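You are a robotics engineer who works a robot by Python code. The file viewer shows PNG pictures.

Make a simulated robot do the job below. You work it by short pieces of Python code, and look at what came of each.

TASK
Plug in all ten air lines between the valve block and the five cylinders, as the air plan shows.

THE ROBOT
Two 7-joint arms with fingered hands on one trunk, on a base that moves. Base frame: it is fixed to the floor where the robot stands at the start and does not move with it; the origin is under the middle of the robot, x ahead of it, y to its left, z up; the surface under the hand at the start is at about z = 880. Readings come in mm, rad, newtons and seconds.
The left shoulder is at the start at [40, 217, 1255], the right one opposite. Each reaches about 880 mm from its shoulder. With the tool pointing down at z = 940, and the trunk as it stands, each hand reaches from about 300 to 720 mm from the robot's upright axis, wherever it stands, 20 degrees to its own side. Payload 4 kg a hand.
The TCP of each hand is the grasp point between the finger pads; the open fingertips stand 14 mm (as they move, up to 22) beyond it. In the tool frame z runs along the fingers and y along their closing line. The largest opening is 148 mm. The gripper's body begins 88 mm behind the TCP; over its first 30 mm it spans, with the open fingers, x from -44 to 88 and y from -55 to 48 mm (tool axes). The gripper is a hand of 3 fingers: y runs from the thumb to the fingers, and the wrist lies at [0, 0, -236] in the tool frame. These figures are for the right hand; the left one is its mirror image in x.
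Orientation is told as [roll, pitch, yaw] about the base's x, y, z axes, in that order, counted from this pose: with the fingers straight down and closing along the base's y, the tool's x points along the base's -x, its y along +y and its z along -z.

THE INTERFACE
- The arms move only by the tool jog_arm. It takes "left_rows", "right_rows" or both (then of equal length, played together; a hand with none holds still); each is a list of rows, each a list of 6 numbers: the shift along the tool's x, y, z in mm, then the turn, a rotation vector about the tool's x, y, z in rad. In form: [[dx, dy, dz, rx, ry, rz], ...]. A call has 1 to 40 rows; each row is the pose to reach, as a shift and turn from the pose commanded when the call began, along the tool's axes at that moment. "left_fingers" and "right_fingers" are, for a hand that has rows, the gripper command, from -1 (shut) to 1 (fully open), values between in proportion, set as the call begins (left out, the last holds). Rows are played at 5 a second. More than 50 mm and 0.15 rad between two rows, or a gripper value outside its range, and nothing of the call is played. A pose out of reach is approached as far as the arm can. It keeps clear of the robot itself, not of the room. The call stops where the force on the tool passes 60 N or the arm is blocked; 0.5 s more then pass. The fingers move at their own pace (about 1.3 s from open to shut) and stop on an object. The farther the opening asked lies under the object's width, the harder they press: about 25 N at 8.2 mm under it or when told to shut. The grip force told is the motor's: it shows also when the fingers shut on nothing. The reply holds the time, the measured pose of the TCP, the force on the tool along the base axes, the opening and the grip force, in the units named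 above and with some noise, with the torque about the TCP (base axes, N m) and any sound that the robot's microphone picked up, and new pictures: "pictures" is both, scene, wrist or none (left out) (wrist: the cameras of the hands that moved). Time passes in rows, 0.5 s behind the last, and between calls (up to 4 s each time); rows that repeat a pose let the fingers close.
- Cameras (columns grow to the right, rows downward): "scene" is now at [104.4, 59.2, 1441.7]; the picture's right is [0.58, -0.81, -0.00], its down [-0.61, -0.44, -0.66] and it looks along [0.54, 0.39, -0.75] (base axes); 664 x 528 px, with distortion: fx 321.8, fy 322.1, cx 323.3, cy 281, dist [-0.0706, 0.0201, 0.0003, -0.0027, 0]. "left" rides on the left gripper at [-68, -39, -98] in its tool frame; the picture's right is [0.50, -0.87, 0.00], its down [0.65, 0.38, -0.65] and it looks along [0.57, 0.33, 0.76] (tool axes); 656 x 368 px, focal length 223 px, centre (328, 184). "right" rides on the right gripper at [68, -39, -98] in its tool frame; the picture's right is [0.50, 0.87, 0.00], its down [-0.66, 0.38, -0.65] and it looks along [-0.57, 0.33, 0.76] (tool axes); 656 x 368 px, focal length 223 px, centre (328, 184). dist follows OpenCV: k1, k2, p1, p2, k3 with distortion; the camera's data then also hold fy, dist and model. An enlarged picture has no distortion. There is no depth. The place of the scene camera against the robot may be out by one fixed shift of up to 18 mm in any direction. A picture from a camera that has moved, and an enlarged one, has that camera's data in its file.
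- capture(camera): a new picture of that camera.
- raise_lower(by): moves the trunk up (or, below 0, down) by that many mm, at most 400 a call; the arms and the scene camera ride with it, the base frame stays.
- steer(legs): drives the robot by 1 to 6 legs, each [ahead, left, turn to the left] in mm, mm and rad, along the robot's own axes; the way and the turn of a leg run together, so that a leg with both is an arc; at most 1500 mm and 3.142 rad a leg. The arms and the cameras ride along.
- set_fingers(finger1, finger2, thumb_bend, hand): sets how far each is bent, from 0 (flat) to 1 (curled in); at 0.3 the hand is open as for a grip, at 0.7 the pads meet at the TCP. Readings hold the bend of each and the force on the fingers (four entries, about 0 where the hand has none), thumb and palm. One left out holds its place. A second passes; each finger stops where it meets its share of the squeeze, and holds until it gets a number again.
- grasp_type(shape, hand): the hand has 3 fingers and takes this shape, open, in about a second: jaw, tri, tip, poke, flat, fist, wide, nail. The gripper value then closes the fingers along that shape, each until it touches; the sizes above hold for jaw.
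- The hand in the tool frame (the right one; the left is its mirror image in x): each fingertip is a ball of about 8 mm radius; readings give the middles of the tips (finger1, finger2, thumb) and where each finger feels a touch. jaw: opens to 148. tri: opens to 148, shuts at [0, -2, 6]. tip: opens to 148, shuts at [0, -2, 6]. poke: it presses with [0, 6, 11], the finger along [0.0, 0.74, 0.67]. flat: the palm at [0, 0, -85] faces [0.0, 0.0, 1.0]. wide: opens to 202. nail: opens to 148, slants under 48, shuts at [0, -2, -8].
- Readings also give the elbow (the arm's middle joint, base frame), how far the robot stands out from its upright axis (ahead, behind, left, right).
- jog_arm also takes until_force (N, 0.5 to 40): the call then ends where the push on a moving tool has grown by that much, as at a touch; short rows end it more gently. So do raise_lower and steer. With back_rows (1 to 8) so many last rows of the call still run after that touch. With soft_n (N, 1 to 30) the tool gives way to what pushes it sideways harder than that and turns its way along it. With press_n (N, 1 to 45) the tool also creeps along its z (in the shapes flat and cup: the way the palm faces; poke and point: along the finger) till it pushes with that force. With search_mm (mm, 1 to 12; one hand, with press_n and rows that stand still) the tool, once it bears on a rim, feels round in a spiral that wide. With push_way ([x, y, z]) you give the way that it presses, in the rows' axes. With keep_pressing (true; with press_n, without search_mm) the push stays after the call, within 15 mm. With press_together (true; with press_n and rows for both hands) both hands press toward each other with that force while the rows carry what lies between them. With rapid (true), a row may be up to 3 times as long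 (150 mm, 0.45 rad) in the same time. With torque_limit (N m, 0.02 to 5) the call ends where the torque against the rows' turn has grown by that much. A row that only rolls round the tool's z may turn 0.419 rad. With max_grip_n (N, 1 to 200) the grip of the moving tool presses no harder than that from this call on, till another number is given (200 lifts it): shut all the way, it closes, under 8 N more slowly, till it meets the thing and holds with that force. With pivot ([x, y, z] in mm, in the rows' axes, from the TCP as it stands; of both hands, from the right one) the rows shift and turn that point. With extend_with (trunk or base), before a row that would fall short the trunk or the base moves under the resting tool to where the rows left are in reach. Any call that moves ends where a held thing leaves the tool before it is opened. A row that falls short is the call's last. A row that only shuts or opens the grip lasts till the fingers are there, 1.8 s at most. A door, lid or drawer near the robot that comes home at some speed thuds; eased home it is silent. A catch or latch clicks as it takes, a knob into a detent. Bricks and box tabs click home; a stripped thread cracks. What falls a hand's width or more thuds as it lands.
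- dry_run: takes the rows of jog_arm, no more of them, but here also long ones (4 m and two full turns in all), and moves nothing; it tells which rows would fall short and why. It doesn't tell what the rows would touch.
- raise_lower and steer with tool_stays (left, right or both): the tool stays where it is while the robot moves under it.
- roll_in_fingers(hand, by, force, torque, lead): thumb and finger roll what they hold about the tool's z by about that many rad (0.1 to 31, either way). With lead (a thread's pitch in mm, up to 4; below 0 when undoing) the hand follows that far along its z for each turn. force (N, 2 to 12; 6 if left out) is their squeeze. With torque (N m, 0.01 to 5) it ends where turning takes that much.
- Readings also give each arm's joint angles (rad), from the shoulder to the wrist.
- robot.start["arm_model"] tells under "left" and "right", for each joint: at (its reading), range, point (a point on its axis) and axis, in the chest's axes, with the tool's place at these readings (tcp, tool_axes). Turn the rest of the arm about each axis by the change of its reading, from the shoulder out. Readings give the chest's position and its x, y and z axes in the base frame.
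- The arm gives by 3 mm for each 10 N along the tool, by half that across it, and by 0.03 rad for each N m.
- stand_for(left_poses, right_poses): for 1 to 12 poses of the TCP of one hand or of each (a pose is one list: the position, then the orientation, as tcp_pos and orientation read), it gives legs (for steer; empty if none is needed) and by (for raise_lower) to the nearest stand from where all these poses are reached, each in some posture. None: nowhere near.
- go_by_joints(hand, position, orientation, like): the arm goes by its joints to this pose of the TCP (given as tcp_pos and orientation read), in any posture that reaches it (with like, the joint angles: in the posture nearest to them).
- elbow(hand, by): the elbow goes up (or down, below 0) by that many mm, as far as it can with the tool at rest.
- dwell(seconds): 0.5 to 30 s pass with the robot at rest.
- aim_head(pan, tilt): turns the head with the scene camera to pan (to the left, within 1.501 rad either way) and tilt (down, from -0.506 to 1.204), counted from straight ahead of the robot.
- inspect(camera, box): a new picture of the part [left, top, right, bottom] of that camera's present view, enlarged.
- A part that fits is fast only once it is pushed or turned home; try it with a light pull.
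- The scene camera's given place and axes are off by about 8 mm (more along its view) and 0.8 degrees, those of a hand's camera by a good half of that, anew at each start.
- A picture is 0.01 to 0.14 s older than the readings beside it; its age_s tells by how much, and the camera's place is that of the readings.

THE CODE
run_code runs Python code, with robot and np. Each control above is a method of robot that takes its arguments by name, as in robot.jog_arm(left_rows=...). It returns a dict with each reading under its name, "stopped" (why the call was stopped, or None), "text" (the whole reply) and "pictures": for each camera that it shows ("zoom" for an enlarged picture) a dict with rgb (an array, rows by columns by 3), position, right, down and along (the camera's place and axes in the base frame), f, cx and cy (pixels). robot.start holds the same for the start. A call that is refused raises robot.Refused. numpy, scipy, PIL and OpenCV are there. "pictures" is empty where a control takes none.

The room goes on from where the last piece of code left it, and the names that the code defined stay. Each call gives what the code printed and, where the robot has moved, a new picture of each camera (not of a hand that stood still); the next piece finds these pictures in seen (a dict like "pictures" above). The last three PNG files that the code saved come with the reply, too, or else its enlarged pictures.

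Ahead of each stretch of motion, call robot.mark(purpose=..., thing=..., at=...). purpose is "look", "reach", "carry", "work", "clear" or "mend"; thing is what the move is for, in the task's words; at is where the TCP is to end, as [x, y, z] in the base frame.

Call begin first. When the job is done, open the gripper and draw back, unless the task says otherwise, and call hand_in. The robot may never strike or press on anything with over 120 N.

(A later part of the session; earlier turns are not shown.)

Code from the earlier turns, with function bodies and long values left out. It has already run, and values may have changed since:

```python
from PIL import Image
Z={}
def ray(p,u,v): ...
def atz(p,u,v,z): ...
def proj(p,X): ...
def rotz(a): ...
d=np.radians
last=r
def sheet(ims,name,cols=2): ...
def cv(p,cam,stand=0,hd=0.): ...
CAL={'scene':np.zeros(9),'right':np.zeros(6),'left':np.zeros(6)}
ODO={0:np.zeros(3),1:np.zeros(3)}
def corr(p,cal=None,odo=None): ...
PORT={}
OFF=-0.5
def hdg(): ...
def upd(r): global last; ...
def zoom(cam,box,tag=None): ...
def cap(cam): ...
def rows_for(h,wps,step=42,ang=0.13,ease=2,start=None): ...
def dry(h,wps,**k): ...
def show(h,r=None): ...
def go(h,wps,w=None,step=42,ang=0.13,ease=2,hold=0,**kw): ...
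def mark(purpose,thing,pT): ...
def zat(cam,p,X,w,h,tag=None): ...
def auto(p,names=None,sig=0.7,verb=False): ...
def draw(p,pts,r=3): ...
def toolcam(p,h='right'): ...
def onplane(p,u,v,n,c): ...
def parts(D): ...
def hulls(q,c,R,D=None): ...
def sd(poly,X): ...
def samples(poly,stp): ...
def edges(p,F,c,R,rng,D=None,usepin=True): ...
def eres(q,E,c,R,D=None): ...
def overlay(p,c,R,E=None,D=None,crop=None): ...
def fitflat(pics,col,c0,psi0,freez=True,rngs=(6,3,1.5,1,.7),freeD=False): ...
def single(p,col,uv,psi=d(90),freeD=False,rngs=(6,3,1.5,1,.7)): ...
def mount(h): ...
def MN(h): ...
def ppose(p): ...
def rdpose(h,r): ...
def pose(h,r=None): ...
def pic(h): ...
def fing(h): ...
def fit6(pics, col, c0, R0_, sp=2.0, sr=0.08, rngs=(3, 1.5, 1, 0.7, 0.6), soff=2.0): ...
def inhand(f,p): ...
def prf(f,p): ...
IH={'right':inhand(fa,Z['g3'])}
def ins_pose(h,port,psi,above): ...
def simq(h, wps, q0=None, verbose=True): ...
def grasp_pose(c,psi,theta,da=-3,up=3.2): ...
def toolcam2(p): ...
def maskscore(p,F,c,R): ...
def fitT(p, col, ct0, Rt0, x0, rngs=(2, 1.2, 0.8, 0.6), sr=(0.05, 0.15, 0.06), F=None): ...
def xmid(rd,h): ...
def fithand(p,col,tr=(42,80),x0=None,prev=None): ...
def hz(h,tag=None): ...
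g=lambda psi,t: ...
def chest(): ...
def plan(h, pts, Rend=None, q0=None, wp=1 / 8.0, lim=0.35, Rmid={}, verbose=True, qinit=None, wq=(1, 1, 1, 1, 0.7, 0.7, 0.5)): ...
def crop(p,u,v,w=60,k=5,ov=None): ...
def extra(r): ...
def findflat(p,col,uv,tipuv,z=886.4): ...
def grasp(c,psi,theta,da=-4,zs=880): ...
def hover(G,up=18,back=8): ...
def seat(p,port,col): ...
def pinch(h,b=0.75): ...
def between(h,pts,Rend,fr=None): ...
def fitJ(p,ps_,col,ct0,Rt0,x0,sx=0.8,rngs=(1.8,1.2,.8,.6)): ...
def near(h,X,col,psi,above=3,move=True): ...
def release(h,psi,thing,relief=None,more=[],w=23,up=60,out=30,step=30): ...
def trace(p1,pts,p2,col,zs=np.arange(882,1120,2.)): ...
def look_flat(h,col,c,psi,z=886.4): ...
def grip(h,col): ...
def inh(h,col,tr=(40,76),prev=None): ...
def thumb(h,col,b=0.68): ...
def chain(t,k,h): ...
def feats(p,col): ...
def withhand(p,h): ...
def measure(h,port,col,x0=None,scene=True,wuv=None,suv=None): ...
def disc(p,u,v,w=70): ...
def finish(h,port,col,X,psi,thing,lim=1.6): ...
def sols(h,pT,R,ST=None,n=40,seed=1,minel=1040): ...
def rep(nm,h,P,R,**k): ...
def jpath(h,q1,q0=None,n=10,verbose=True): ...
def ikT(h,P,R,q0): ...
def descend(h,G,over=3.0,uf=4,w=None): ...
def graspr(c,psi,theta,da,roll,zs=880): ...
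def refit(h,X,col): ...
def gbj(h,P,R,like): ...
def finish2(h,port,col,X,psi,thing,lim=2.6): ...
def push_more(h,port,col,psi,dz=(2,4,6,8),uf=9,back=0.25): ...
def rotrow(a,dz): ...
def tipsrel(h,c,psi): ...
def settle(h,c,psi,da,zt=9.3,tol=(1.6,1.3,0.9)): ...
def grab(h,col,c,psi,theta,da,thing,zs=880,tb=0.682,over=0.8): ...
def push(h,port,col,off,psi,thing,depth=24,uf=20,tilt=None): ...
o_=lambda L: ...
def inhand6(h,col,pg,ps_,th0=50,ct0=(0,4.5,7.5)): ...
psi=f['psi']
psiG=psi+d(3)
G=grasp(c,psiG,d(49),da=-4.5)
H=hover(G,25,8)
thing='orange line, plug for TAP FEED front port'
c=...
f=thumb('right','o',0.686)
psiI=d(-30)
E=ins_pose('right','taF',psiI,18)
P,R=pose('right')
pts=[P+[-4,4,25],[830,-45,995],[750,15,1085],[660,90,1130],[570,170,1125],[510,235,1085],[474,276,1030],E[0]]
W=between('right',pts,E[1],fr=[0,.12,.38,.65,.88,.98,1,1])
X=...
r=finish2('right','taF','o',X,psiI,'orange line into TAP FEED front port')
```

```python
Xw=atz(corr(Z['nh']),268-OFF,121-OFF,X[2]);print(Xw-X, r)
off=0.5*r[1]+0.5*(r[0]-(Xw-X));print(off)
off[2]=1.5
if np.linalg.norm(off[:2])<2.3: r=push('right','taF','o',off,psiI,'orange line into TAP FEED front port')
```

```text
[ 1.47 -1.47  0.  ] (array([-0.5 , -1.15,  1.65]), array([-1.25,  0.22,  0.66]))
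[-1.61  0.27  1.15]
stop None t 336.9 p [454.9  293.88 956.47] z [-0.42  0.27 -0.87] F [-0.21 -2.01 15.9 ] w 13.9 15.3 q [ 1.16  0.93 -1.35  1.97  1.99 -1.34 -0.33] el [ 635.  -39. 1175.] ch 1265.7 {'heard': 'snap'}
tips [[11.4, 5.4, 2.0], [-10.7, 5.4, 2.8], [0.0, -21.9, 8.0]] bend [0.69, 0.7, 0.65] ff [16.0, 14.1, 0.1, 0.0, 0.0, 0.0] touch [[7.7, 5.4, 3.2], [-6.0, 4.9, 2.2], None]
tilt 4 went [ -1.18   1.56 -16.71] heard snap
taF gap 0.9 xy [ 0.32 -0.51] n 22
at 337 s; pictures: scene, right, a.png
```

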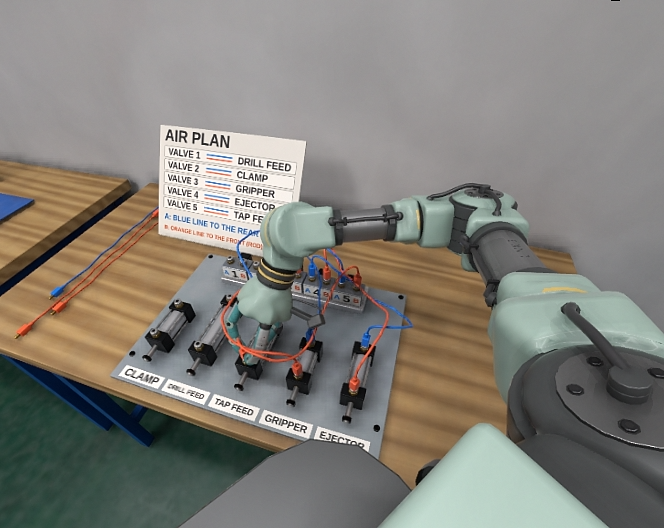

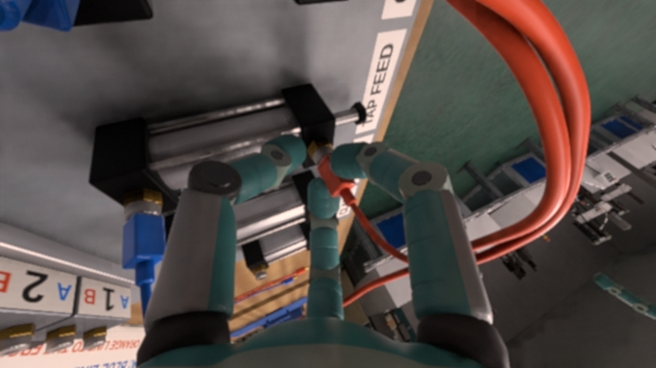

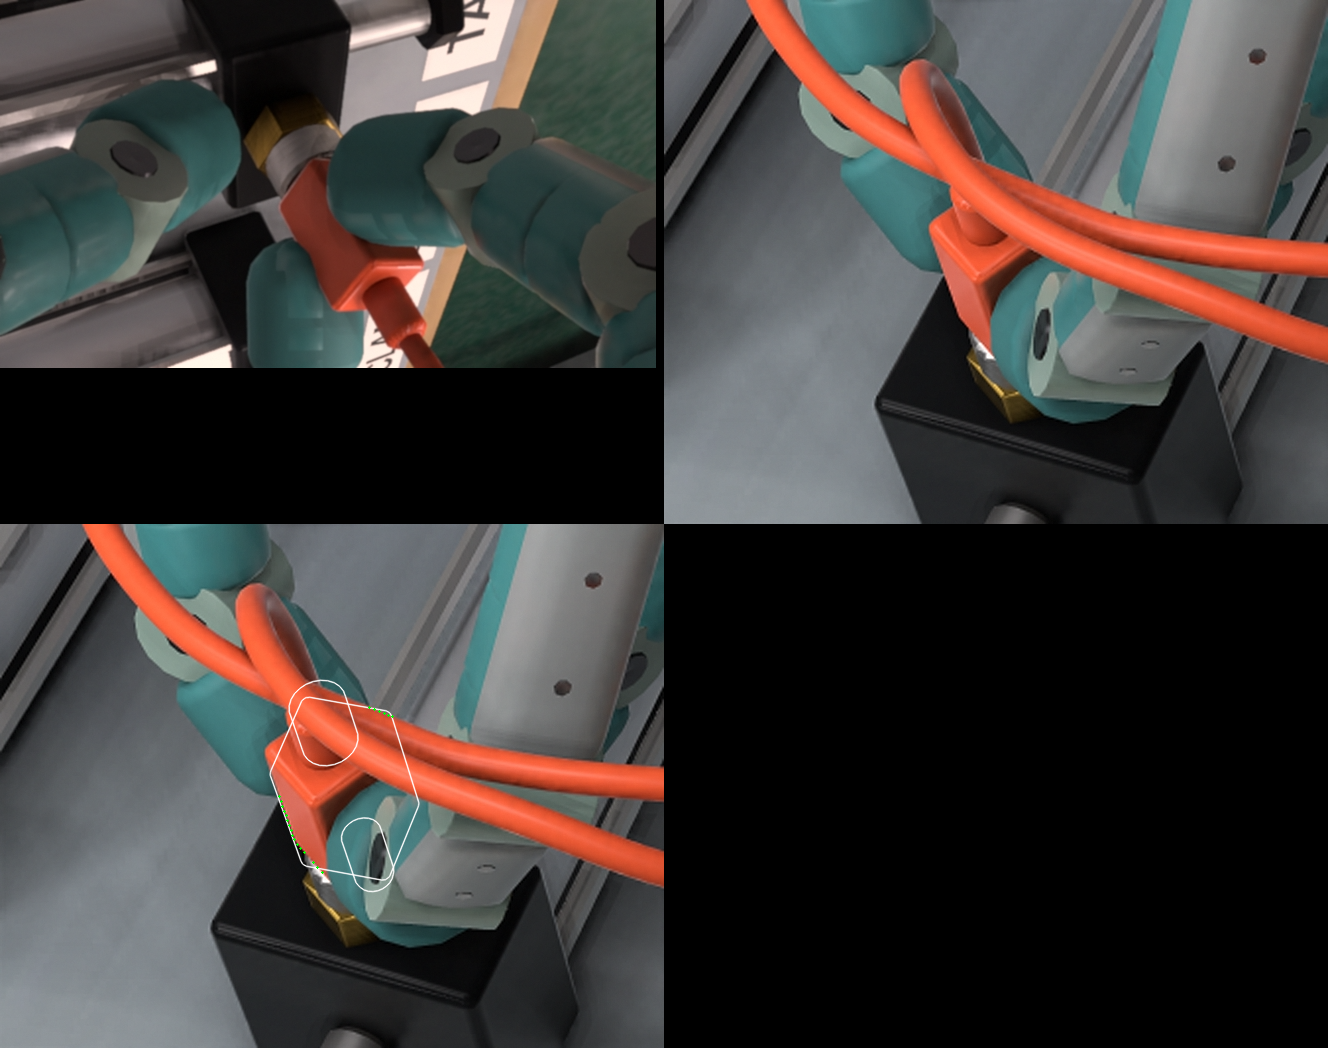

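```python
r=release('right',d(-38),'orange line at TAP FEED front port',up=165,out=95,w=25,step=32);fing('right')
im=seat(zat('scene',cap('scene'),PORT['taF']+[0,0,15],50,40),'taF','o')
sheet([im,zoom('scene',[190,200,440,400],'s1')],'a.png')
```

```text
stop None t 339.3 p [ 528.88  235.88 1123.69] z [-0.41  0.26 -0.87] F [ 0.67  1.38 -0.8 ] w 24.7 0.1 q [ 1.53  1.13 -1.29  1.94  2.54 -1.73 -0.3 ] el [ 646. -102. 1268.] ch 1266.0 {}
heard None
tips [[17.4, 10.6, 6.1], [-17.7, 10.4, 6.3], [0.0, -20.9, 6.1]] bend [0.64, 0.63, 0.63] ff [0.1, 0.0, 0.0, 0.0, 0.0, 0.0] touch None
taF gap -0.4 xy [-0.16  0.32] n 64
at 339 s; pictures: scene, right, a.png
```

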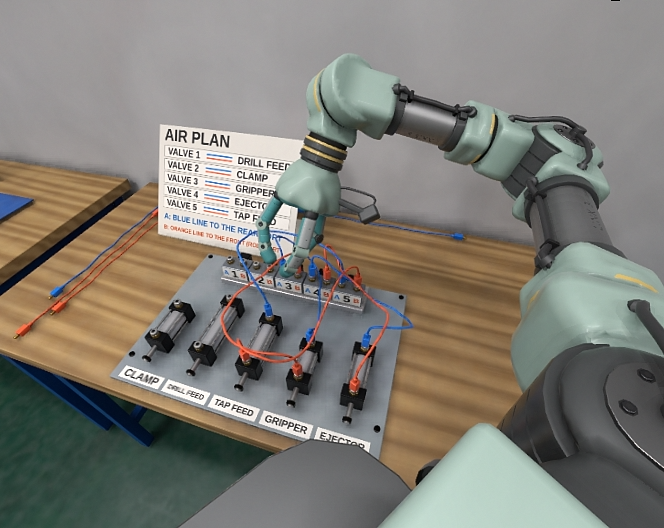

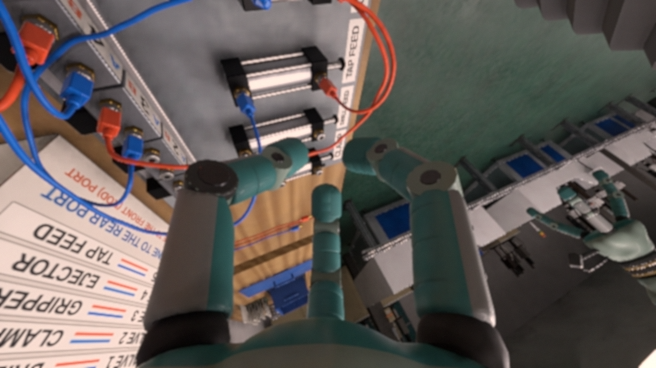

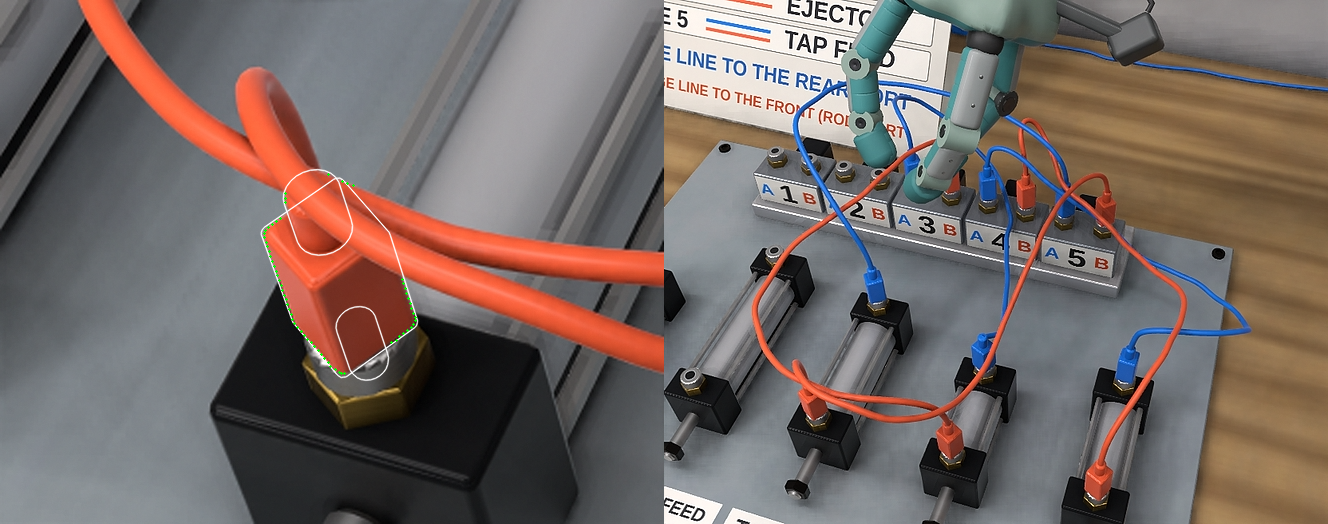

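```python
pS=zoom('scene',[140,110,330,262],'sg');pL=zoom('scene',[0,190,190,342],'lf2');pB=zoom('scene',[290,190,480,290],'bk')
sheet([pS,pL,pB,zoom('right',[0,120,330,368],'w1')],'a.png')
```

```text
at 339 s; pictures: a.png
```

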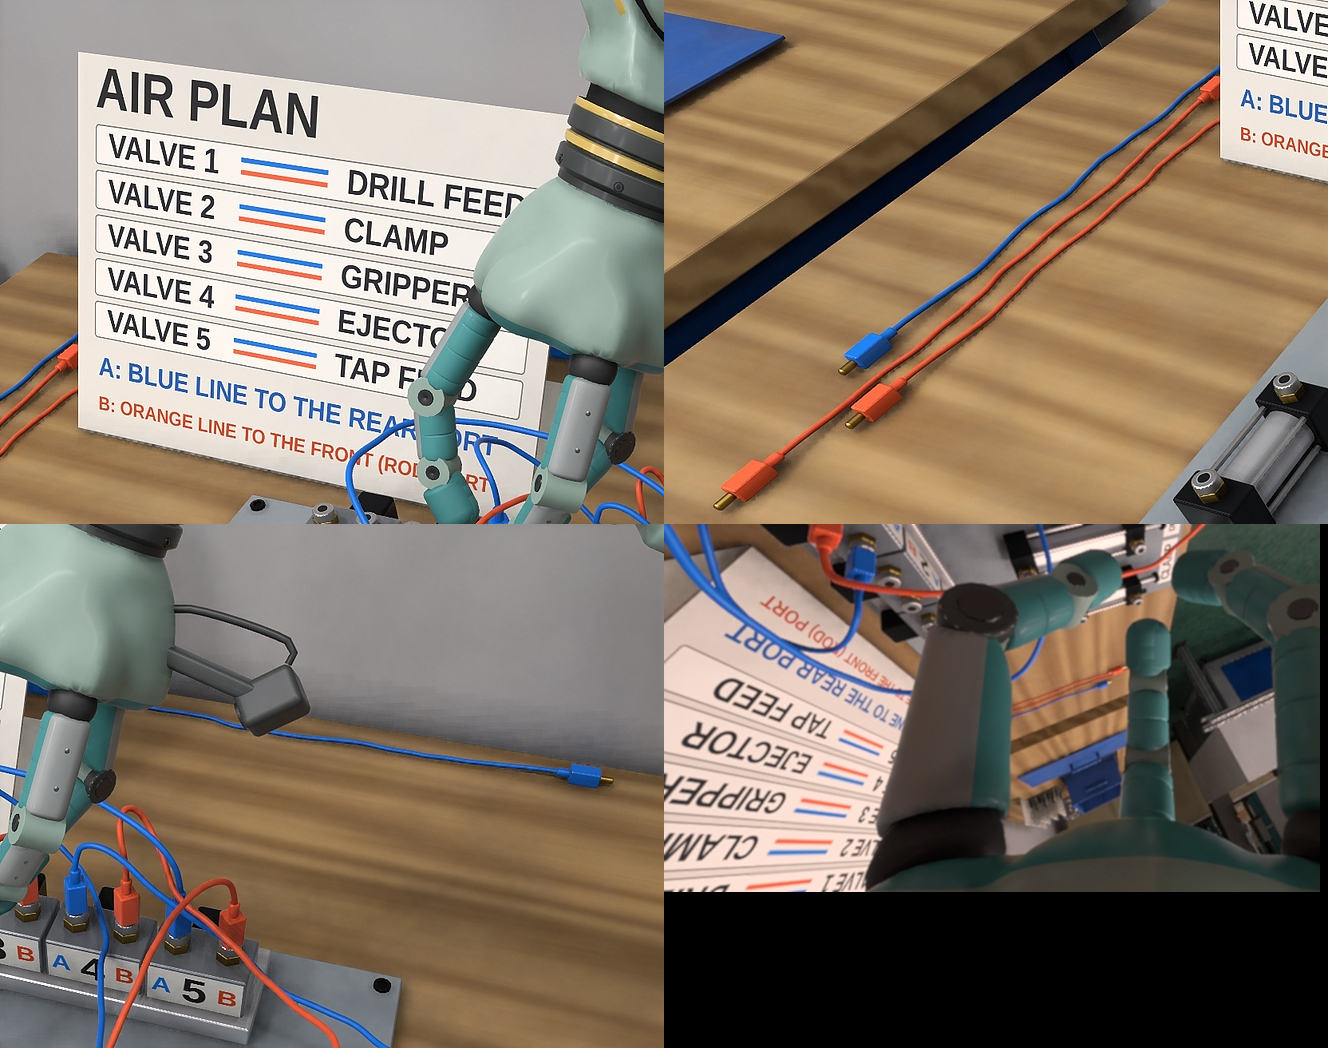

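```python
q=corr(pS);BL=atz(q,79,428,882);B2=atz(q,480,512,882);print('BL',BL,'B2',B2)
e=(BL-B2);e/=np.linalg.norm(e);o,dd=ray(q,79,52);t=((BL-o)@e)/(dd@e);TL=o+t*dd;print('TL',TL,'lean',np.degrees(np.arctan2(TL[0]-BL[0],TL[2]-BL[2])))
q=corr(pL)
for nm,L,z in [('b5',[(868,347),(930,299),(990,258),(1030,218),(1070,194),(1100,160),(1160,122),(1218,70)],883),('o4',[(750,481),(830,415),(900,358),(960,311),(1010,255),(1070,215),(1130,160),(1190,105),(1210,88)],883),('o5',[(878,401),(930,360),(990,316),(1050,258),(1110,215),(1160,165),(1218,125)],883)]:
    print(nm,[atz(q,u-664,v,z)[:2].round().tolist() for u,v in L])
print('table left',[atz(q,u-664,v,880)[:2].round().tolist() for u,v in [(700,345),(900,200),(1100,52)]])
q=corr(pB);print('b1',[atz(q,u,v-524,882)[:2].round().tolist() for u,v in [(555,772),(500,765),(440,756),(380,746),(330,741),(230,727),(180,712)]])
print('back',[atz(q,u,v-524,880)[:2].round().tolist() for u,v in [(640,762),(450,735),(350,721)]])
```

```text
BL [782.65 753.49 882.  ] B2 [775.54 375.24 882.  ]
TL [ 935.78  750.61 1141.71] lean 30.52496544770598
b5 [[514.0, 863.0], [567.0, 859.0], [618.0, 850.0], [668.0, 856.0], [703.0, 846.0], [750.0, 855.0], [814.0, 841.0], [903.0, 844.0]]
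o4 [[397.0, 836.0], [456.0, 833.0], [512.0, 831.0], [563.0, 826.0], [626.0, 837.0], [680.0, 826.0], [758.0, 829.0], [845.0, 832.0], [874.0, 832.0]]
o5 [[475.0, 812.0], [516.0, 808.0], [565.0, 800.0], [632.0, 804.0], [689.0, 794.0], [759.0, 798.0], [824.0, 786.0]]
table left [[483.0, 990.0], [660.0, 986.0], [903.0, 985.0]]
b1 [[1006.0, -70.0], [1003.0, -26.0], [1002.0, 24.0], [1003.0, 75.0], [998.0, 117.0], [995.0, 205.0], [1005.0, 252.0]]
back [[1042.0, -140.0], [1038.0, 18.0], [1035.0, 104.0]]
at 339 s; pictures: none, as the robot has not moved
```

```python
print(robot.start['pictures'].keys())
sheet([{'rgb':robot.start['pictures']['scene']['rgb']} if False else Image.fromarray(np.asarray(robot.start['pictures']['scene']['rgb'])),Image.fromarray(np.asarray(robot.start['pictures']['right']['rgb'])),Image.fromarray(np.asarray(robot.start['pictures']['left']['rgb'])),cap('left')],'a.png')
print(list(Z.keys()))
```

```text
dict_keys(['scene', 'right', 'left'])
['plan', 'plate', 'rl', 'p1', 'left', 'planr', 'v1', 'v2', 'c1', 'rl2', 'lh', 'rh', 'cross', 'base', 'col', 'plan2', 'sa', 'sb', 'sc', 'sd', 'se', 'ra', 'rb', 'rc', 'f', 'r2a', 'r2b', 'r2c', 'cr2', 'hand', 'p2r', 'p2s', 'p2o1', 'p2o3', 'p2v1', 'p2v2', 'g1', 'g1s', 'g2', 'g2s', 'g3', 'g3s', 'i1', 'i1p', 'i1s', 'i1q', 'm1', 'm2', 'm3', 'h1', 'h1s', 'h2', 'h2s', 'h3', 'h3s', 'h4', 'h4s', 'h5', 'h5s', 'h6', 'h6s', 'h7', 'h7s', 'h8', 'k1', 'k2', 'k3', 'j1', 'j1p', 'j1s', 'j2', 'j2s', 'j3', 'j3s', 'j4', 'j4s', 'j5', 'j5s', 'j6', 'j6s', 'j7s', 'j8s', 'j9', 'j9s', 'n1', 'j10s', 'j10', 'q1', 'q2', 'q3', 'q3s', 'q4', 'q4s', 'mh', 'mw', 'ms', 'w1', 'nh', 'ns', 'ph', 'ps', 'lf', 'lfs', 'gh', 'gs', 'n2', 'n3', 'n4', 'v3', 's1', 's2', 's3', 't', 'v', 's4', 't2', 'sg', 'lf2', 'bk']
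at 339 s; pictures: a.png
```

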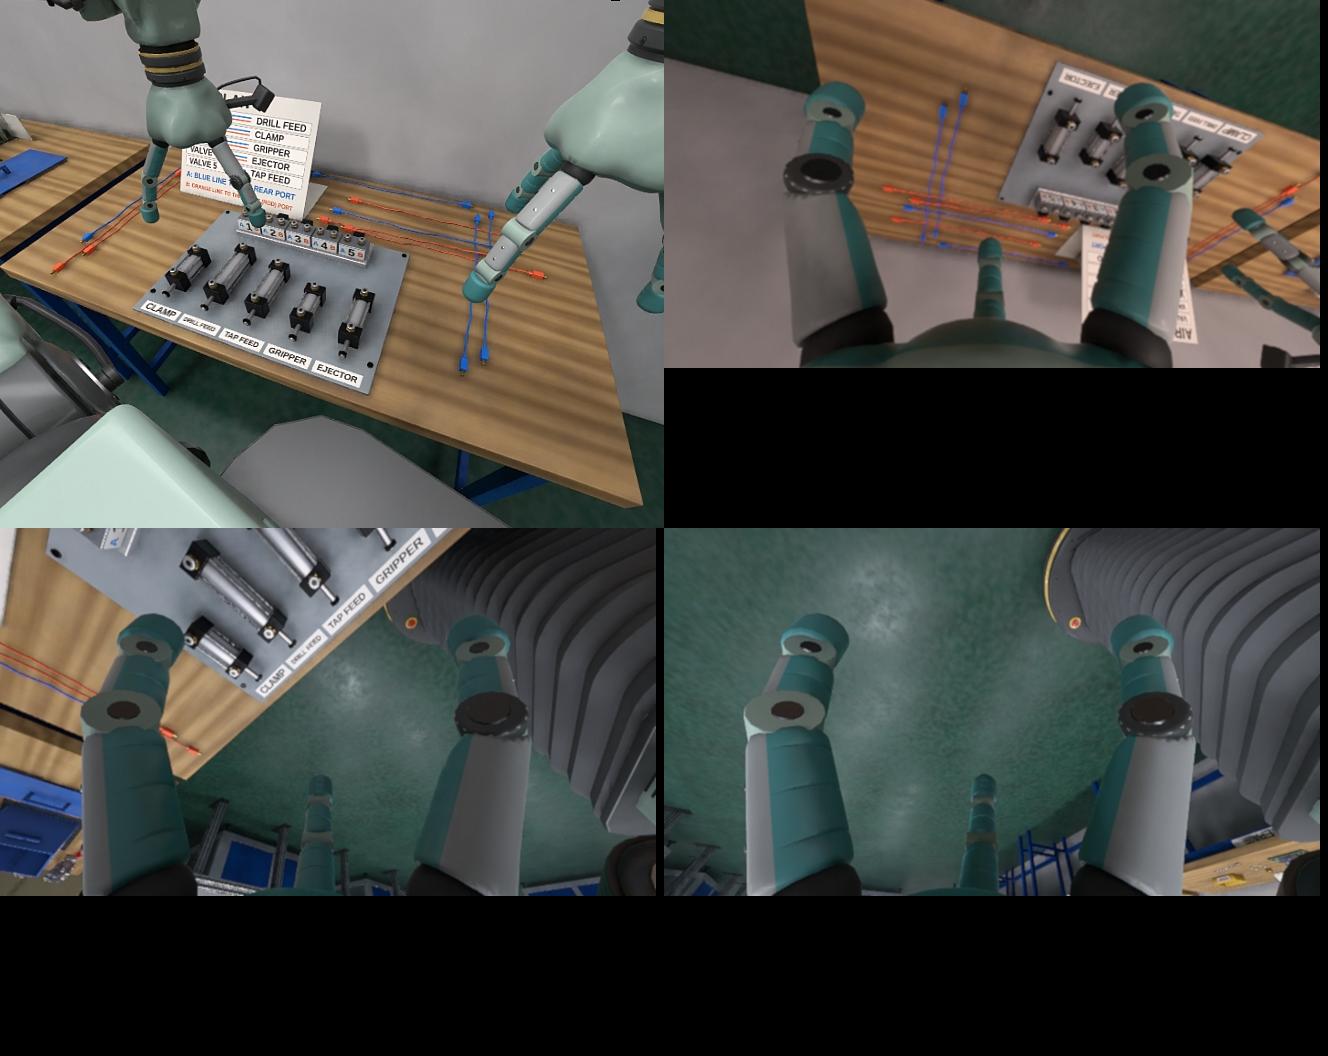

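```python
sp={k:cv(robot.start['pictures'][k],k,0,0.0) for k in('scene','right','left')}
q=corr(sp['scene'],CAL,ODO);print('wall scene',atz(q,624,410,0),atz(q,662,424,0),'table back',atz(q,578,226,880),atz(q,350,178,880))
q=corr(sp['right'],CAL,ODO);print('wall right',atz(q,2,61,0),atz(q,150,84,0))
```

```text
wall scene [ 1045.76 -1093.64     0.  ] [ 1032.64 -1244.12     0.  ] table back [1028.65 -408.33  880.  ] [1033.42  276.14  880.  ]
wall right [ 1043.08 -1717.64     0.  ] [ 958.35 -978.68    0.  ]
at 339 s; pictures: none, as the robot has not moved
```

```python
Rk=g(-10,45);tipc=np.array([0,4,6.]);atTip=lambda x,y,z,R=Rk:(np.array([x,y,880+z])-R@tipc,R)
Hk=atTip(990,-14,45);P,R=pose('right')
W=between('right',[[590,185,1160],[720,100,1140],[850,35,1060],[945,-3,975],Hk[0]],Rk,fr=[.08,.35,.7,.95,1])
for p_,R_ in W: print(p_.round(),R_[:,2],'cam',(p_+R_@[68,-39,-98]).round(),'wr',(p_+R_@[0,0,-236]).round())
r=dry('right',W+[atTip(1010,-14,9),atTip(905,-14,9)]);print(simq('right',W+[atTip(1010,-14,9)],verbose=False))
if 'every row' in r['text']:
    mark('reach','far blue line (to rake it within reach)',Hk[0]);go('right',W,w=1.5);fing('right')
    pw=zoom('right',[200,40,456,240],'w1');sheet([pw],'a.png')
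```

```text
[ 590.  185. 1160.] [-0.33  0.22 -0.92] cam [ 620.   87. 1232.] wr [ 668.  133. 1377.]
[ 720.  100. 1140.] [-0.03  0.08 -1.  ] cam [ 731.   14. 1231.] wr [ 726.   80. 1375.]
[ 850.   35. 1060.] [ 0.39 -0.06 -0.92] cam [ 828.  -35. 1161.] wr [ 758.   48. 1277.]
[945.  -3. 975.] [ 0.65 -0.12 -0.75] cam [ 897.  -64. 1074.] wr [ 792.   24. 1152.]
[989. -14. 932.] [ 0.7  -0.12 -0.71] cam [ 936.  -73. 1029.] wr [ 824.   15. 1099.]
20 every row is in reach
right fingertips at the last pose, as now bent (base frame): [[879.0, 200.0, 885.0], [876.0, 235.0, 885.0], [899.0, 219.0, 907.0]]
[ 1.01  1.15 -1.41  0.92  0.98 -0.92 -1.5 ]
stop None t 343.7 p [991.9  -11.4  932.86] z [ 0.69 -0.12 -0.71] F [-0.49 -0.29  0.2 ] w 0.0 24.9 q [ 1.03  1.25 -1.38  1.15  1.   -1.08 -1.41] el [ 630. -154. 1200.] ch 1268.1 {}
tips [[5.3, 4.4, 5.1], [-5.3, 3.7, 5.8], [-0.1, -4.7, 6.5]] bend [0.71, 0.71, 0.7] ff [0.0, 0.1, 0.1, 0.0, 0.0, 0.0] touch None
at 344 s; pictures: scene, right, a.png
```

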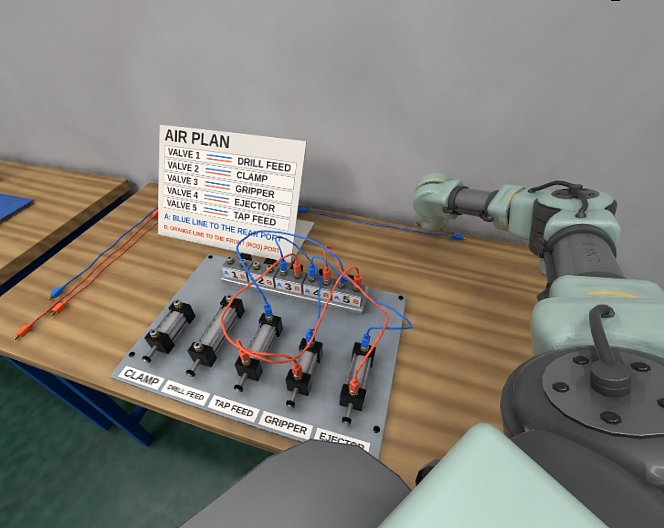

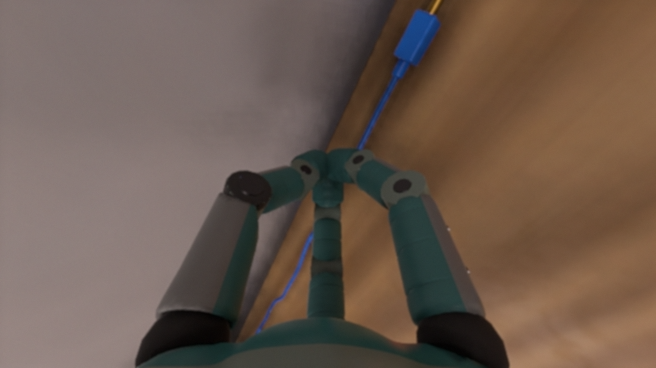

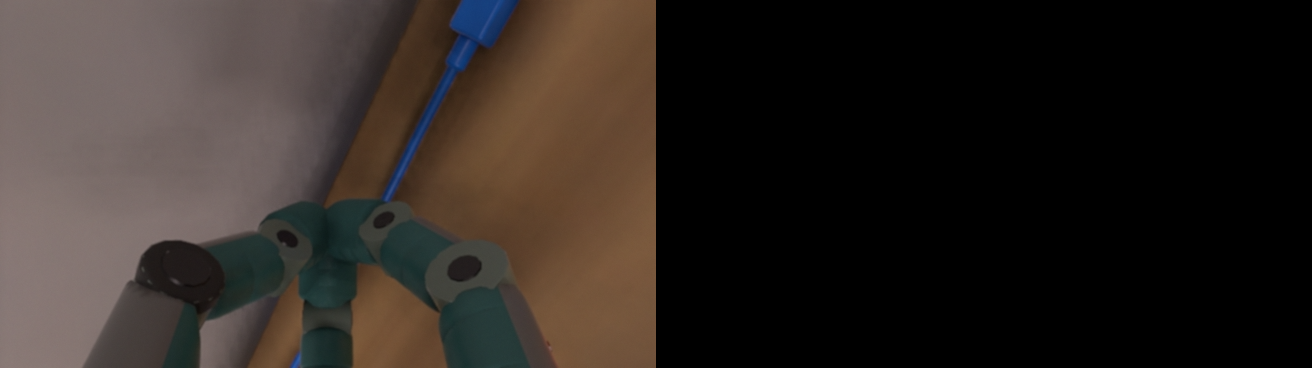

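```python
q=corr(pw);cb=[atz(q,u,v,882) for u,v in[(452,72),(420,133),(390,195),(297,362)]];ed=[atz(q,u,v,880) for u,v in[(415,3),(372,100),(330,195),(250,362)]]
print(np.round(cb,1),np.round(ed,1))
xc=np.interp(-14,[p_[1] for p_ in cb],[p_[0] for p_ in cb]);print(xc)
xs=xc+8.5
if xs+17<min(e_[0] for e_ in ed):
    A=atTip(xs,-14,9.0);mark('reach','far blue line (to rake it within reach)',A[0])
    r=go('right',[atTip(xs,-14,22),A],step=8,ease=0,until_force=4);fing('right')
    P,R=pose('right');print('tips',P+R@tipc)
    sheet([zoom('right',[240,80,420,240],'w2')],'a.png')
```

```text
[[1005.8  -72.1  882. ]
 [1005.6  -48.9  882. ]
 [1004.3  -21.8  882. ]
 [1005.6   86.5  882. ]] [[1033.1  -86.3  880. ]
 [1032.7  -49.7  880. ]
 [1032.1   -4.2  880. ]
 [1034.7  118.8  880. ]]
1004.3538651830485
stop None t 346.1 p [1011.58  -14.06  895.6 ] z [ 0.7  -0.12 -0.7 ] F [ 0.8 -0.1  1.2] w 0.0 24.9 q [ 1.01  1.15 -1.43  0.92  0.97 -0.9  -1.5 ] el [ 630. -124. 1179.] ch 1268.8 {}
tips [[5.3, 4.4, 5.1], [-5.3, 3.7, 5.8], [0.7, -4.5, 5.7]] bend [0.71, 0.71, 0.7] ff [0.0, 0.0, 0.1, 0.0, 0.1, 0.0] touch None
tips [1013.01  -14.32  888.53]
at 346 s; pictures: scene, right, a.png
```

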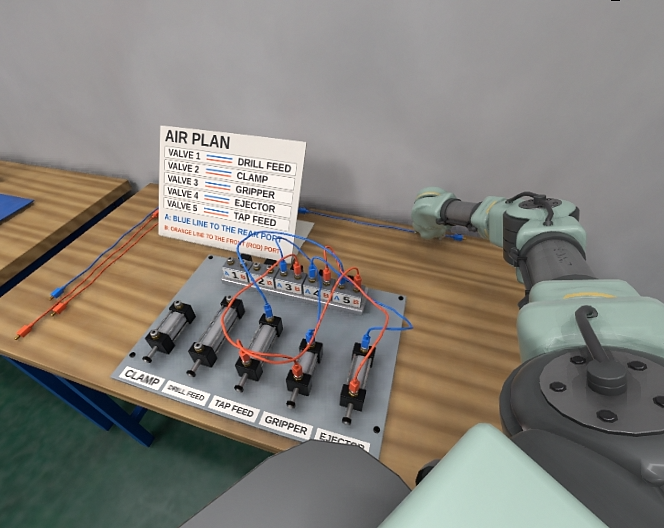

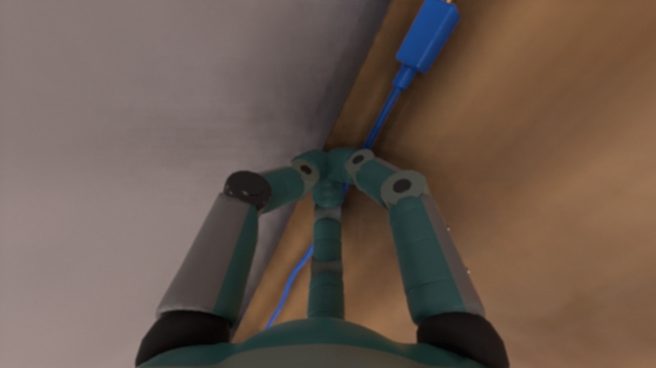

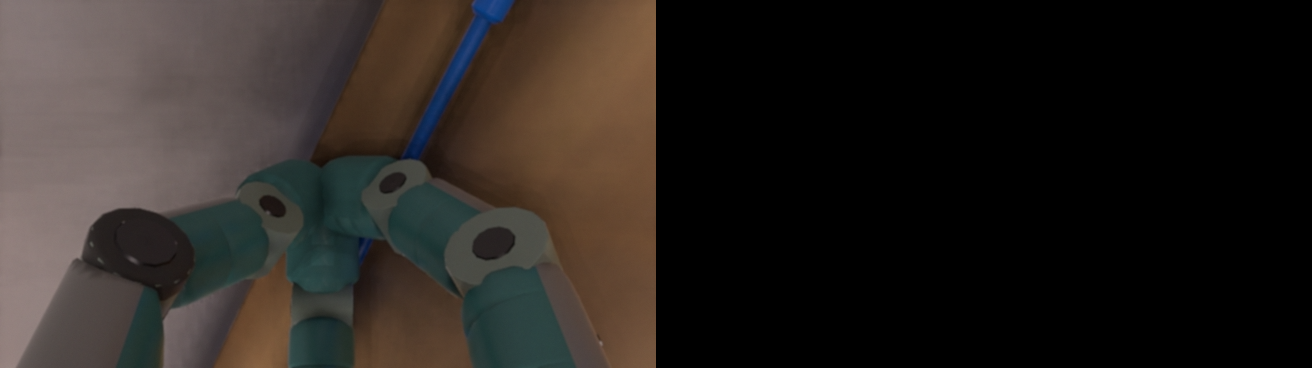

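```python
P,R=pose('right');B=(P+[-100,0,-0.7],R);mark('work','far blue line (rake it within reach)',B[0])
go('right',[(P+[-8,0,-0.7],R),B],step=16,ease=2);fing('right')
sheet([zoom('scene',[380,190,500,285],'t')],'a.png')
```

```text
stop None t 348.3 p [911.5 -12.6 895.2] z [ 0.7  -0.12 -0.7 ] F [0.4  0.72 2.4 ] w 0.0 25.6 q [ 0.9   1.35 -1.44  1.51  0.85 -1.22 -1.  ] el [ 617. -190. 1209.] ch 1268.8 {}
tips [[5.3, 4.4, 5.1], [-5.3, 3.7, 5.8], [0.7, -4.5, 5.7]] bend [0.71, 0.71, 0.7] ff [0.0, 0.0, 0.1, 0.1, 0.1, 0.0] touch None
at 349 s; pictures: scene, right, a.png
```

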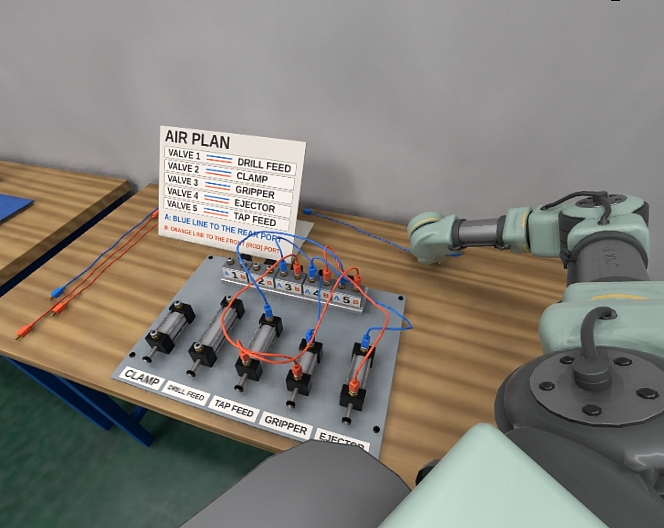

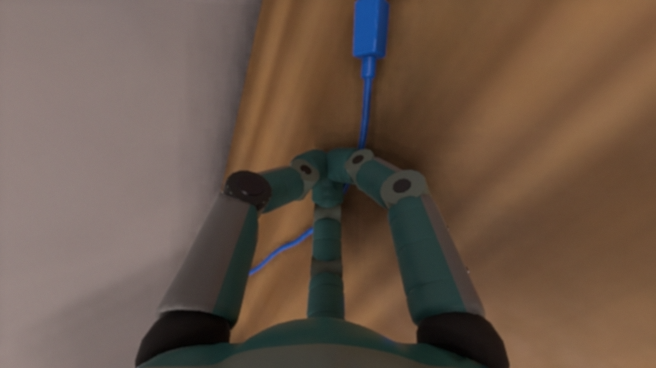

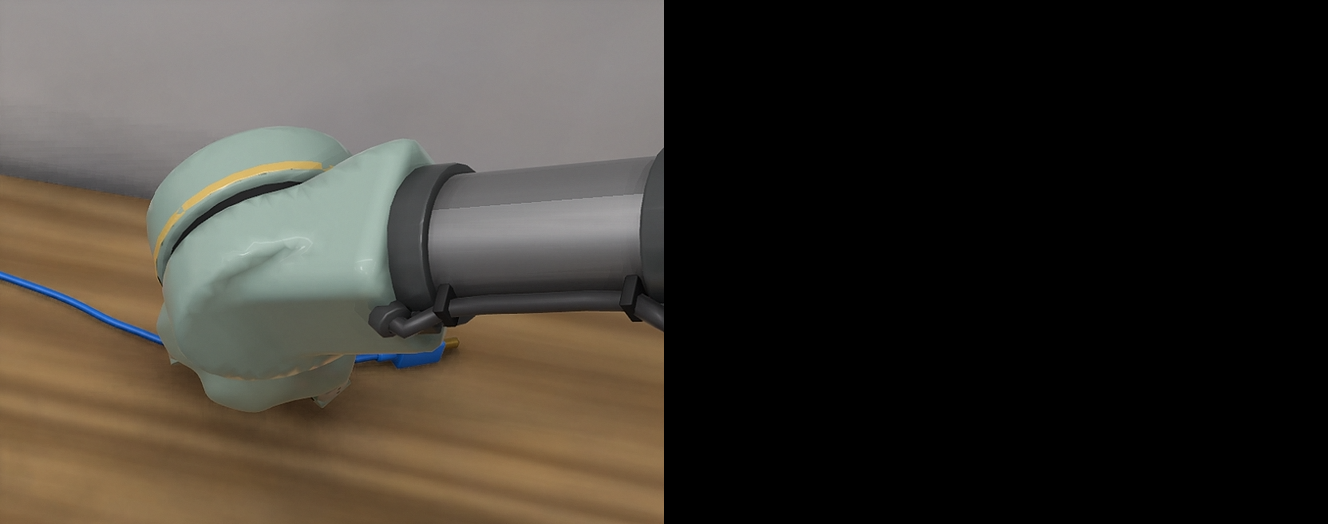

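```python
pw=zoom('right',[290,0,450,100],'w1');q=corr(pw)
uv=proj(q,atz(corr(pic('right')),371,28,886.4))[0];tv=proj(q,atz(corr(pic('right')),374,-12,886.4))[0]
f=findflat(pw,'b',uv,tv);c=f['c'].copy();psi=f['psi'];overlay(pw,f['c'],f['R']).save('b.png')
psiG=psi+d(3);G=grasp(c,psiG,d(48),da=-4.5);H=hover(G,25,8);P,R=pose('right')
W=between('right',[P+[3,0,14],(P+H[0])/2+[0,0,24],H[0]],H[1],fr=[0,.55,1]);r=dry('right',W+[G]);print(simq('right',W+[G],verbose=False))
thing='far blue line, plug for CLAMP rear port'
if 'every row' in r['text'] and f['rms']<0.5 and f['n'][0]>60:
    mark('reach',thing,H[0]);go('right',W,w=26,step=25,ang=0.13)
    f=look_flat('right','b',c,psi)
```

```text
plug [931.76 -88.2  886.38] psi -61.3 rms 0.28 [116]
Traceback (most recent call last):
  File "code193", line 3, in <module>
    f=findflat(pw,'b',uv,tv);c=f['c'].copy();psi=f['psi'];overlay(pw,f['c'],f['R']).save('b.png')
                                                          ^^^^^^^^^^^^^^^^^^^^^^^^^^^^^^
AttributeError: 'numpy.ndarray' object has no attribute 'save'. Did you mean: 'ravel'?
at 349 s; pictures: 917_zoom.png
```

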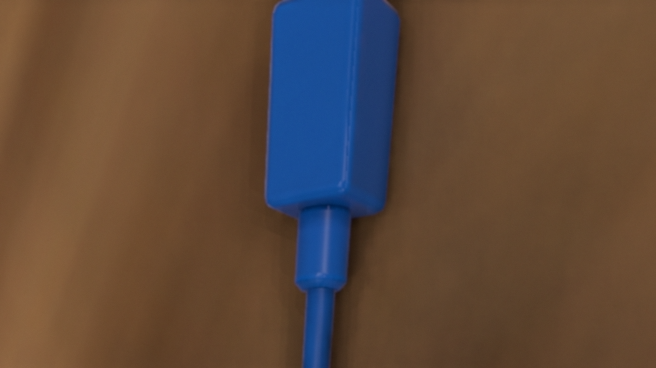

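```python
psiG=psi+d(3);G=grasp(c,psiG,d(48),da=-4.5);H=hover(G,25,8);P,R=pose('right')
W=between('right',[P+[3,0,14],(P+H[0])/2+[0,0,24],H[0]],H[1],fr=[0,.55,1]);r=dry('right',W+[G]);print(simq('right',W+[G],verbose=False))
thing='far blue line, plug for CLAMP rear port'
if 'every row' in r['text']:
    mark('reach',thing,H[0]);go('right',W,w=26,step=25,ang=0.13)
    f=look_flat('right','b',c,psi)
```

```text
10 every row is in reach
right fingertips at the last pose, as now bent (base frame): [[918.0, 146.0, 895.0], [926.0, 154.0, 894.0], [927.0, 146.0, 901.0]]
[ 1.01  1.05 -1.36  0.89  1.26 -1.77 -0.59]
stop None t 351.1 p [926.27 -77.38 926.63] z [ 0.38 -0.63 -0.67] F [-0.27 -0.24  0.3 ] w 25.4 0.0 q [ 1.07  1.1  -1.38  0.99  1.33 -1.87 -0.54] el [ 632. -101. 1180.] ch 1267.4 {}
plug [929.69 -92.31 886.4 ] psi -71.3 rms 0.17 [55] moved [-2.08 -4.11]
at 351 s; pictures: scene, right, a.png
```

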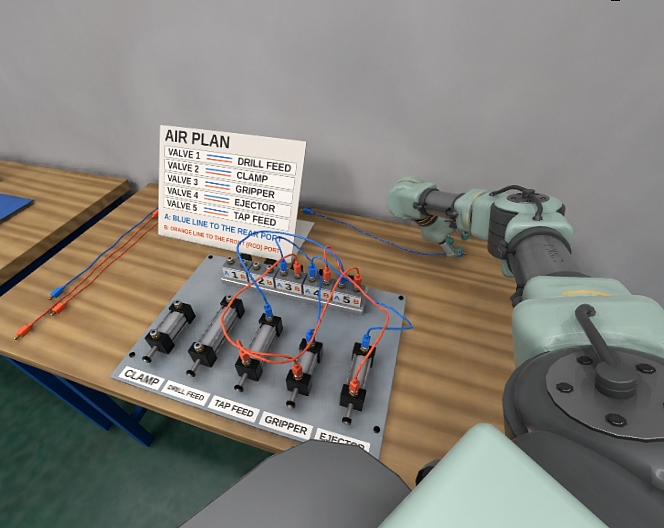

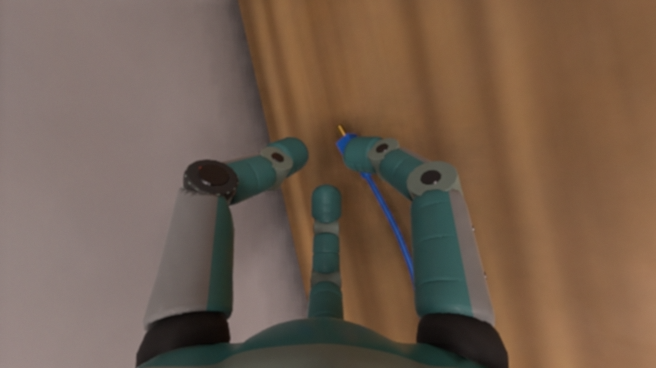

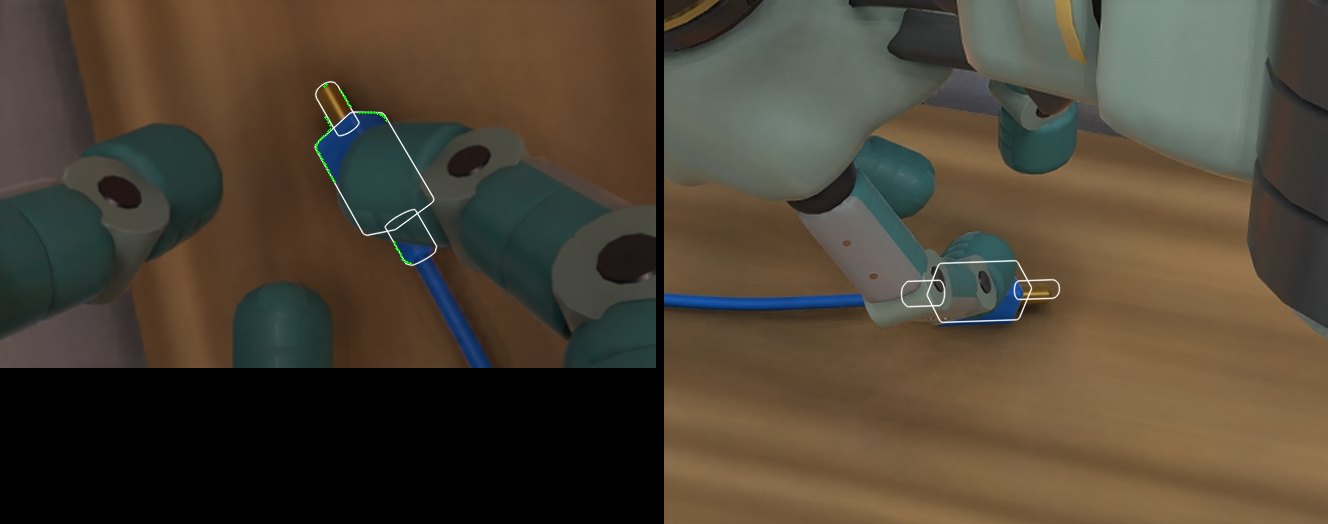

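```python
c=f['c']+[-0.3,0.5,0];psiG=d(-67)
f=grab('right','b',c,psiG,d(48),-4.5,thing)
if f is not None and abs(f['ct'][0])<1.5 and min(last['right_finger forces'][:2])>8: f=thumb('right','b',0.684)
```

```text
stop None t 352.9 p [926.63 -87.72 899.69] z [ 0.29 -0.69 -0.67] F [0.37 0.21 0.7 ] w 25.5 0.0 q [ 1.06  0.96 -1.37  0.68  1.32 -1.8  -0.58] el [ 629.  -61. 1158.] ch 1267.5 {}
tips [[17.9, 10.4, 5.9], [-17.6, 10.4, 5.0], [0.6, -21.1, 6.4]] bend [0.63, 0.63, 0.63] ff [0.4, 0.5, 0.0, 0.0, 0.0, 0.0] touch [[16.1, 15.0, 13.8], [-20.7, 17.6, 10.2], None]
off [-1.21  0.46 -1.53]
tips [[-7.2, -18.8, 8.1], [-7.3, 16.8, 8.0]]
tips [[17.9, 10.4, 5.9], [-17.5, 9.3, 6.6], [0.6, -21.1, 6.4]] bend [0.63, 0.63, 0.63] ff [0.2, 0.4, 0.1, 0.1, 0.0, 0.0] touch [None, [-20.7, 16.8, 10.4], None]
tips [[-4.0, -18.0, 8.6], [-4.0, 17.0, 8.6]]
NOT pinched
at 353 s; pictures: scene, right, a.png
```

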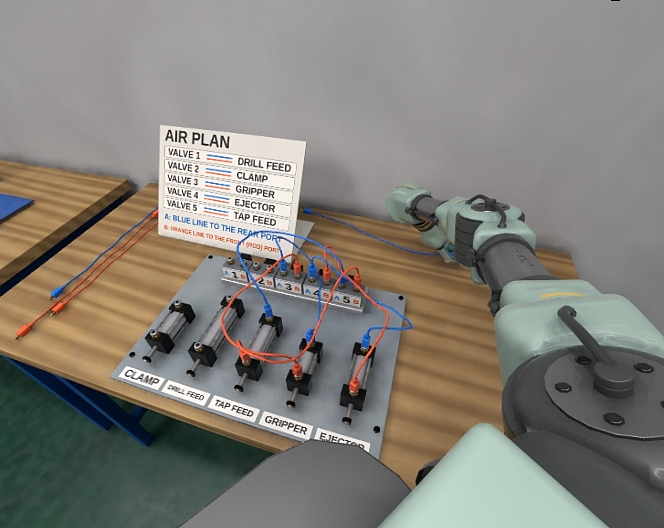

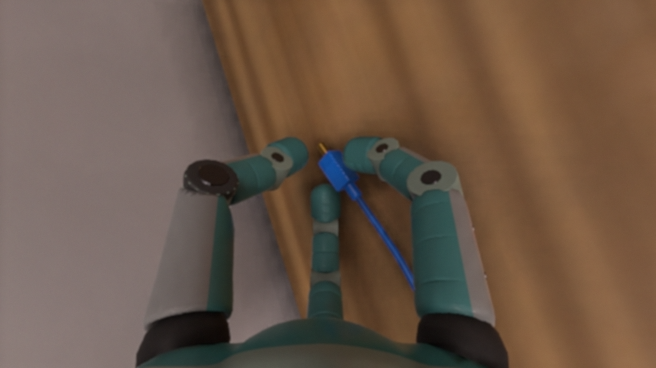

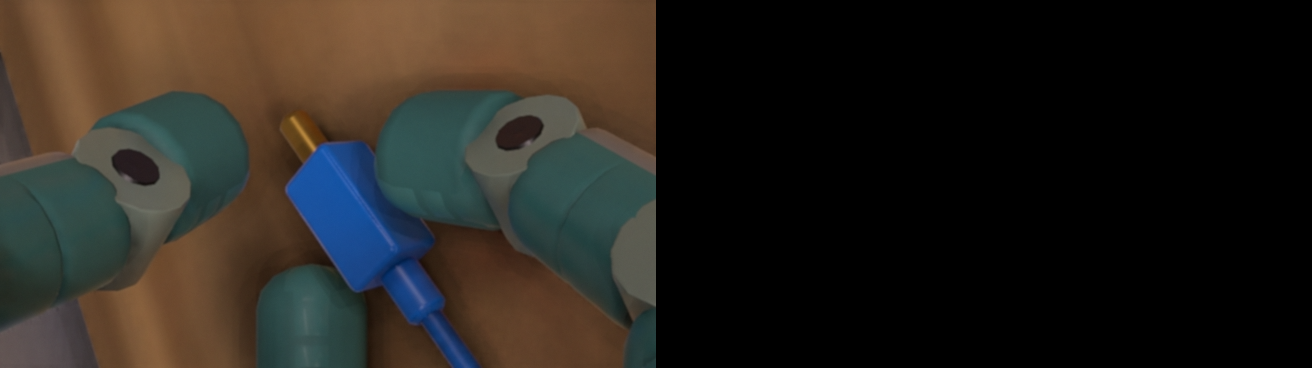

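```python
P,R=pose('right');v=rotz(psiG)@np.array([-1.0,0,0.8]);upd(robot.jog_arm(right_rows=[[float(x) for x in np.r_[R.T@v,0,0,0]]]));fing('right');print(tipsrel('right',c,psiG).round(1))
if max(last['right_finger forces'][:2])<0.3:
    pinch('right',0.9);f=inh('right','b')
    if abs(f['ct'][0])<1.5 and min(last['right_finger forces'][:2])>8: f=thumb('right','b',0.684)
```

```text
tips [[19.0, 10.0, 5.9], [-18.1, 11.2, 5.8], [0.6, -21.1, 6.4]] bend [0.63, 0.63, 0.63] ff [0.1, 0.1, 0.1, 0.0, 0.1, 0.1] touch None
[[ -5.4 -18.6   9.7]
 [ -5.5  18.4   9.5]]
stop None t 355.1 p [928.27 -89.15 901.44] z [ 0.29 -0.69 -0.67] F [-0.12  0.34 -0.5 ] w 11.4 11.5 q [ 1.06  0.97 -1.37  0.68  1.32 -1.8  -0.58] el [ 633.  -62. 1158.] ch 1267.4 {}
tips [[12.9, 2.9, 2.1], [-12.4, 1.3, 2.4], [0.6, -21.1, 6.4]] bend [0.7, 0.7, 0.63] ff [11.5, 11.4, 0.1, 0.1, 0.0, 0.1] touch [[6.9, 1.7, 2.3], [-5.8, 2.0, 2.1], None]
ct [0.01 1.91 9.18] theta 42.7 side 5.0 roll 1.0 tip [  2.03 -15.21  25.  ] | pinch a,u [-4.81  4.97] thumb [15.   17.64] | bias -0.32 rms 0.13 n 86 sdrot [1.92 1.53 0.96]
stop None t 356.0 p [928.28 -89.14 901.44] z [ 0.29 -0.69 -0.67] F [ 0.44  0.51 -0.2 ] w 3.8 13.0 q [ 1.06  0.97 -1.37  0.68  1.32 -1.8  -0.58] el [ 633.  -62. 1158.] ch 1267.4 {}
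tips [[11.7, 2.9, 2.3], [-12.5, 3.1, 2.5], [-0.2, -11.5, 6.0]] bend [0.7, 0.7, 0.68] ff [12.0, 11.8, 0.0, 0.0, 1.5, 0.0] touch [[6.5, 3.8, 2.7], [-5.9, 3.1, 1.9], [-0.1, -5.8, 9.5]]
ct [-0.01  3.73  9.63] theta 49.5 side 3.8 roll 1.2 tip [  1.54 -11.42  27.39] | pinch a,u [-5.04  5.25] thumb [ 7.1  13.93] | bias -0.32 rms 0.13 n 60 sdrot [2.12 0.79 0.55]
at 356 s; pictures: scene, right, a.png
```

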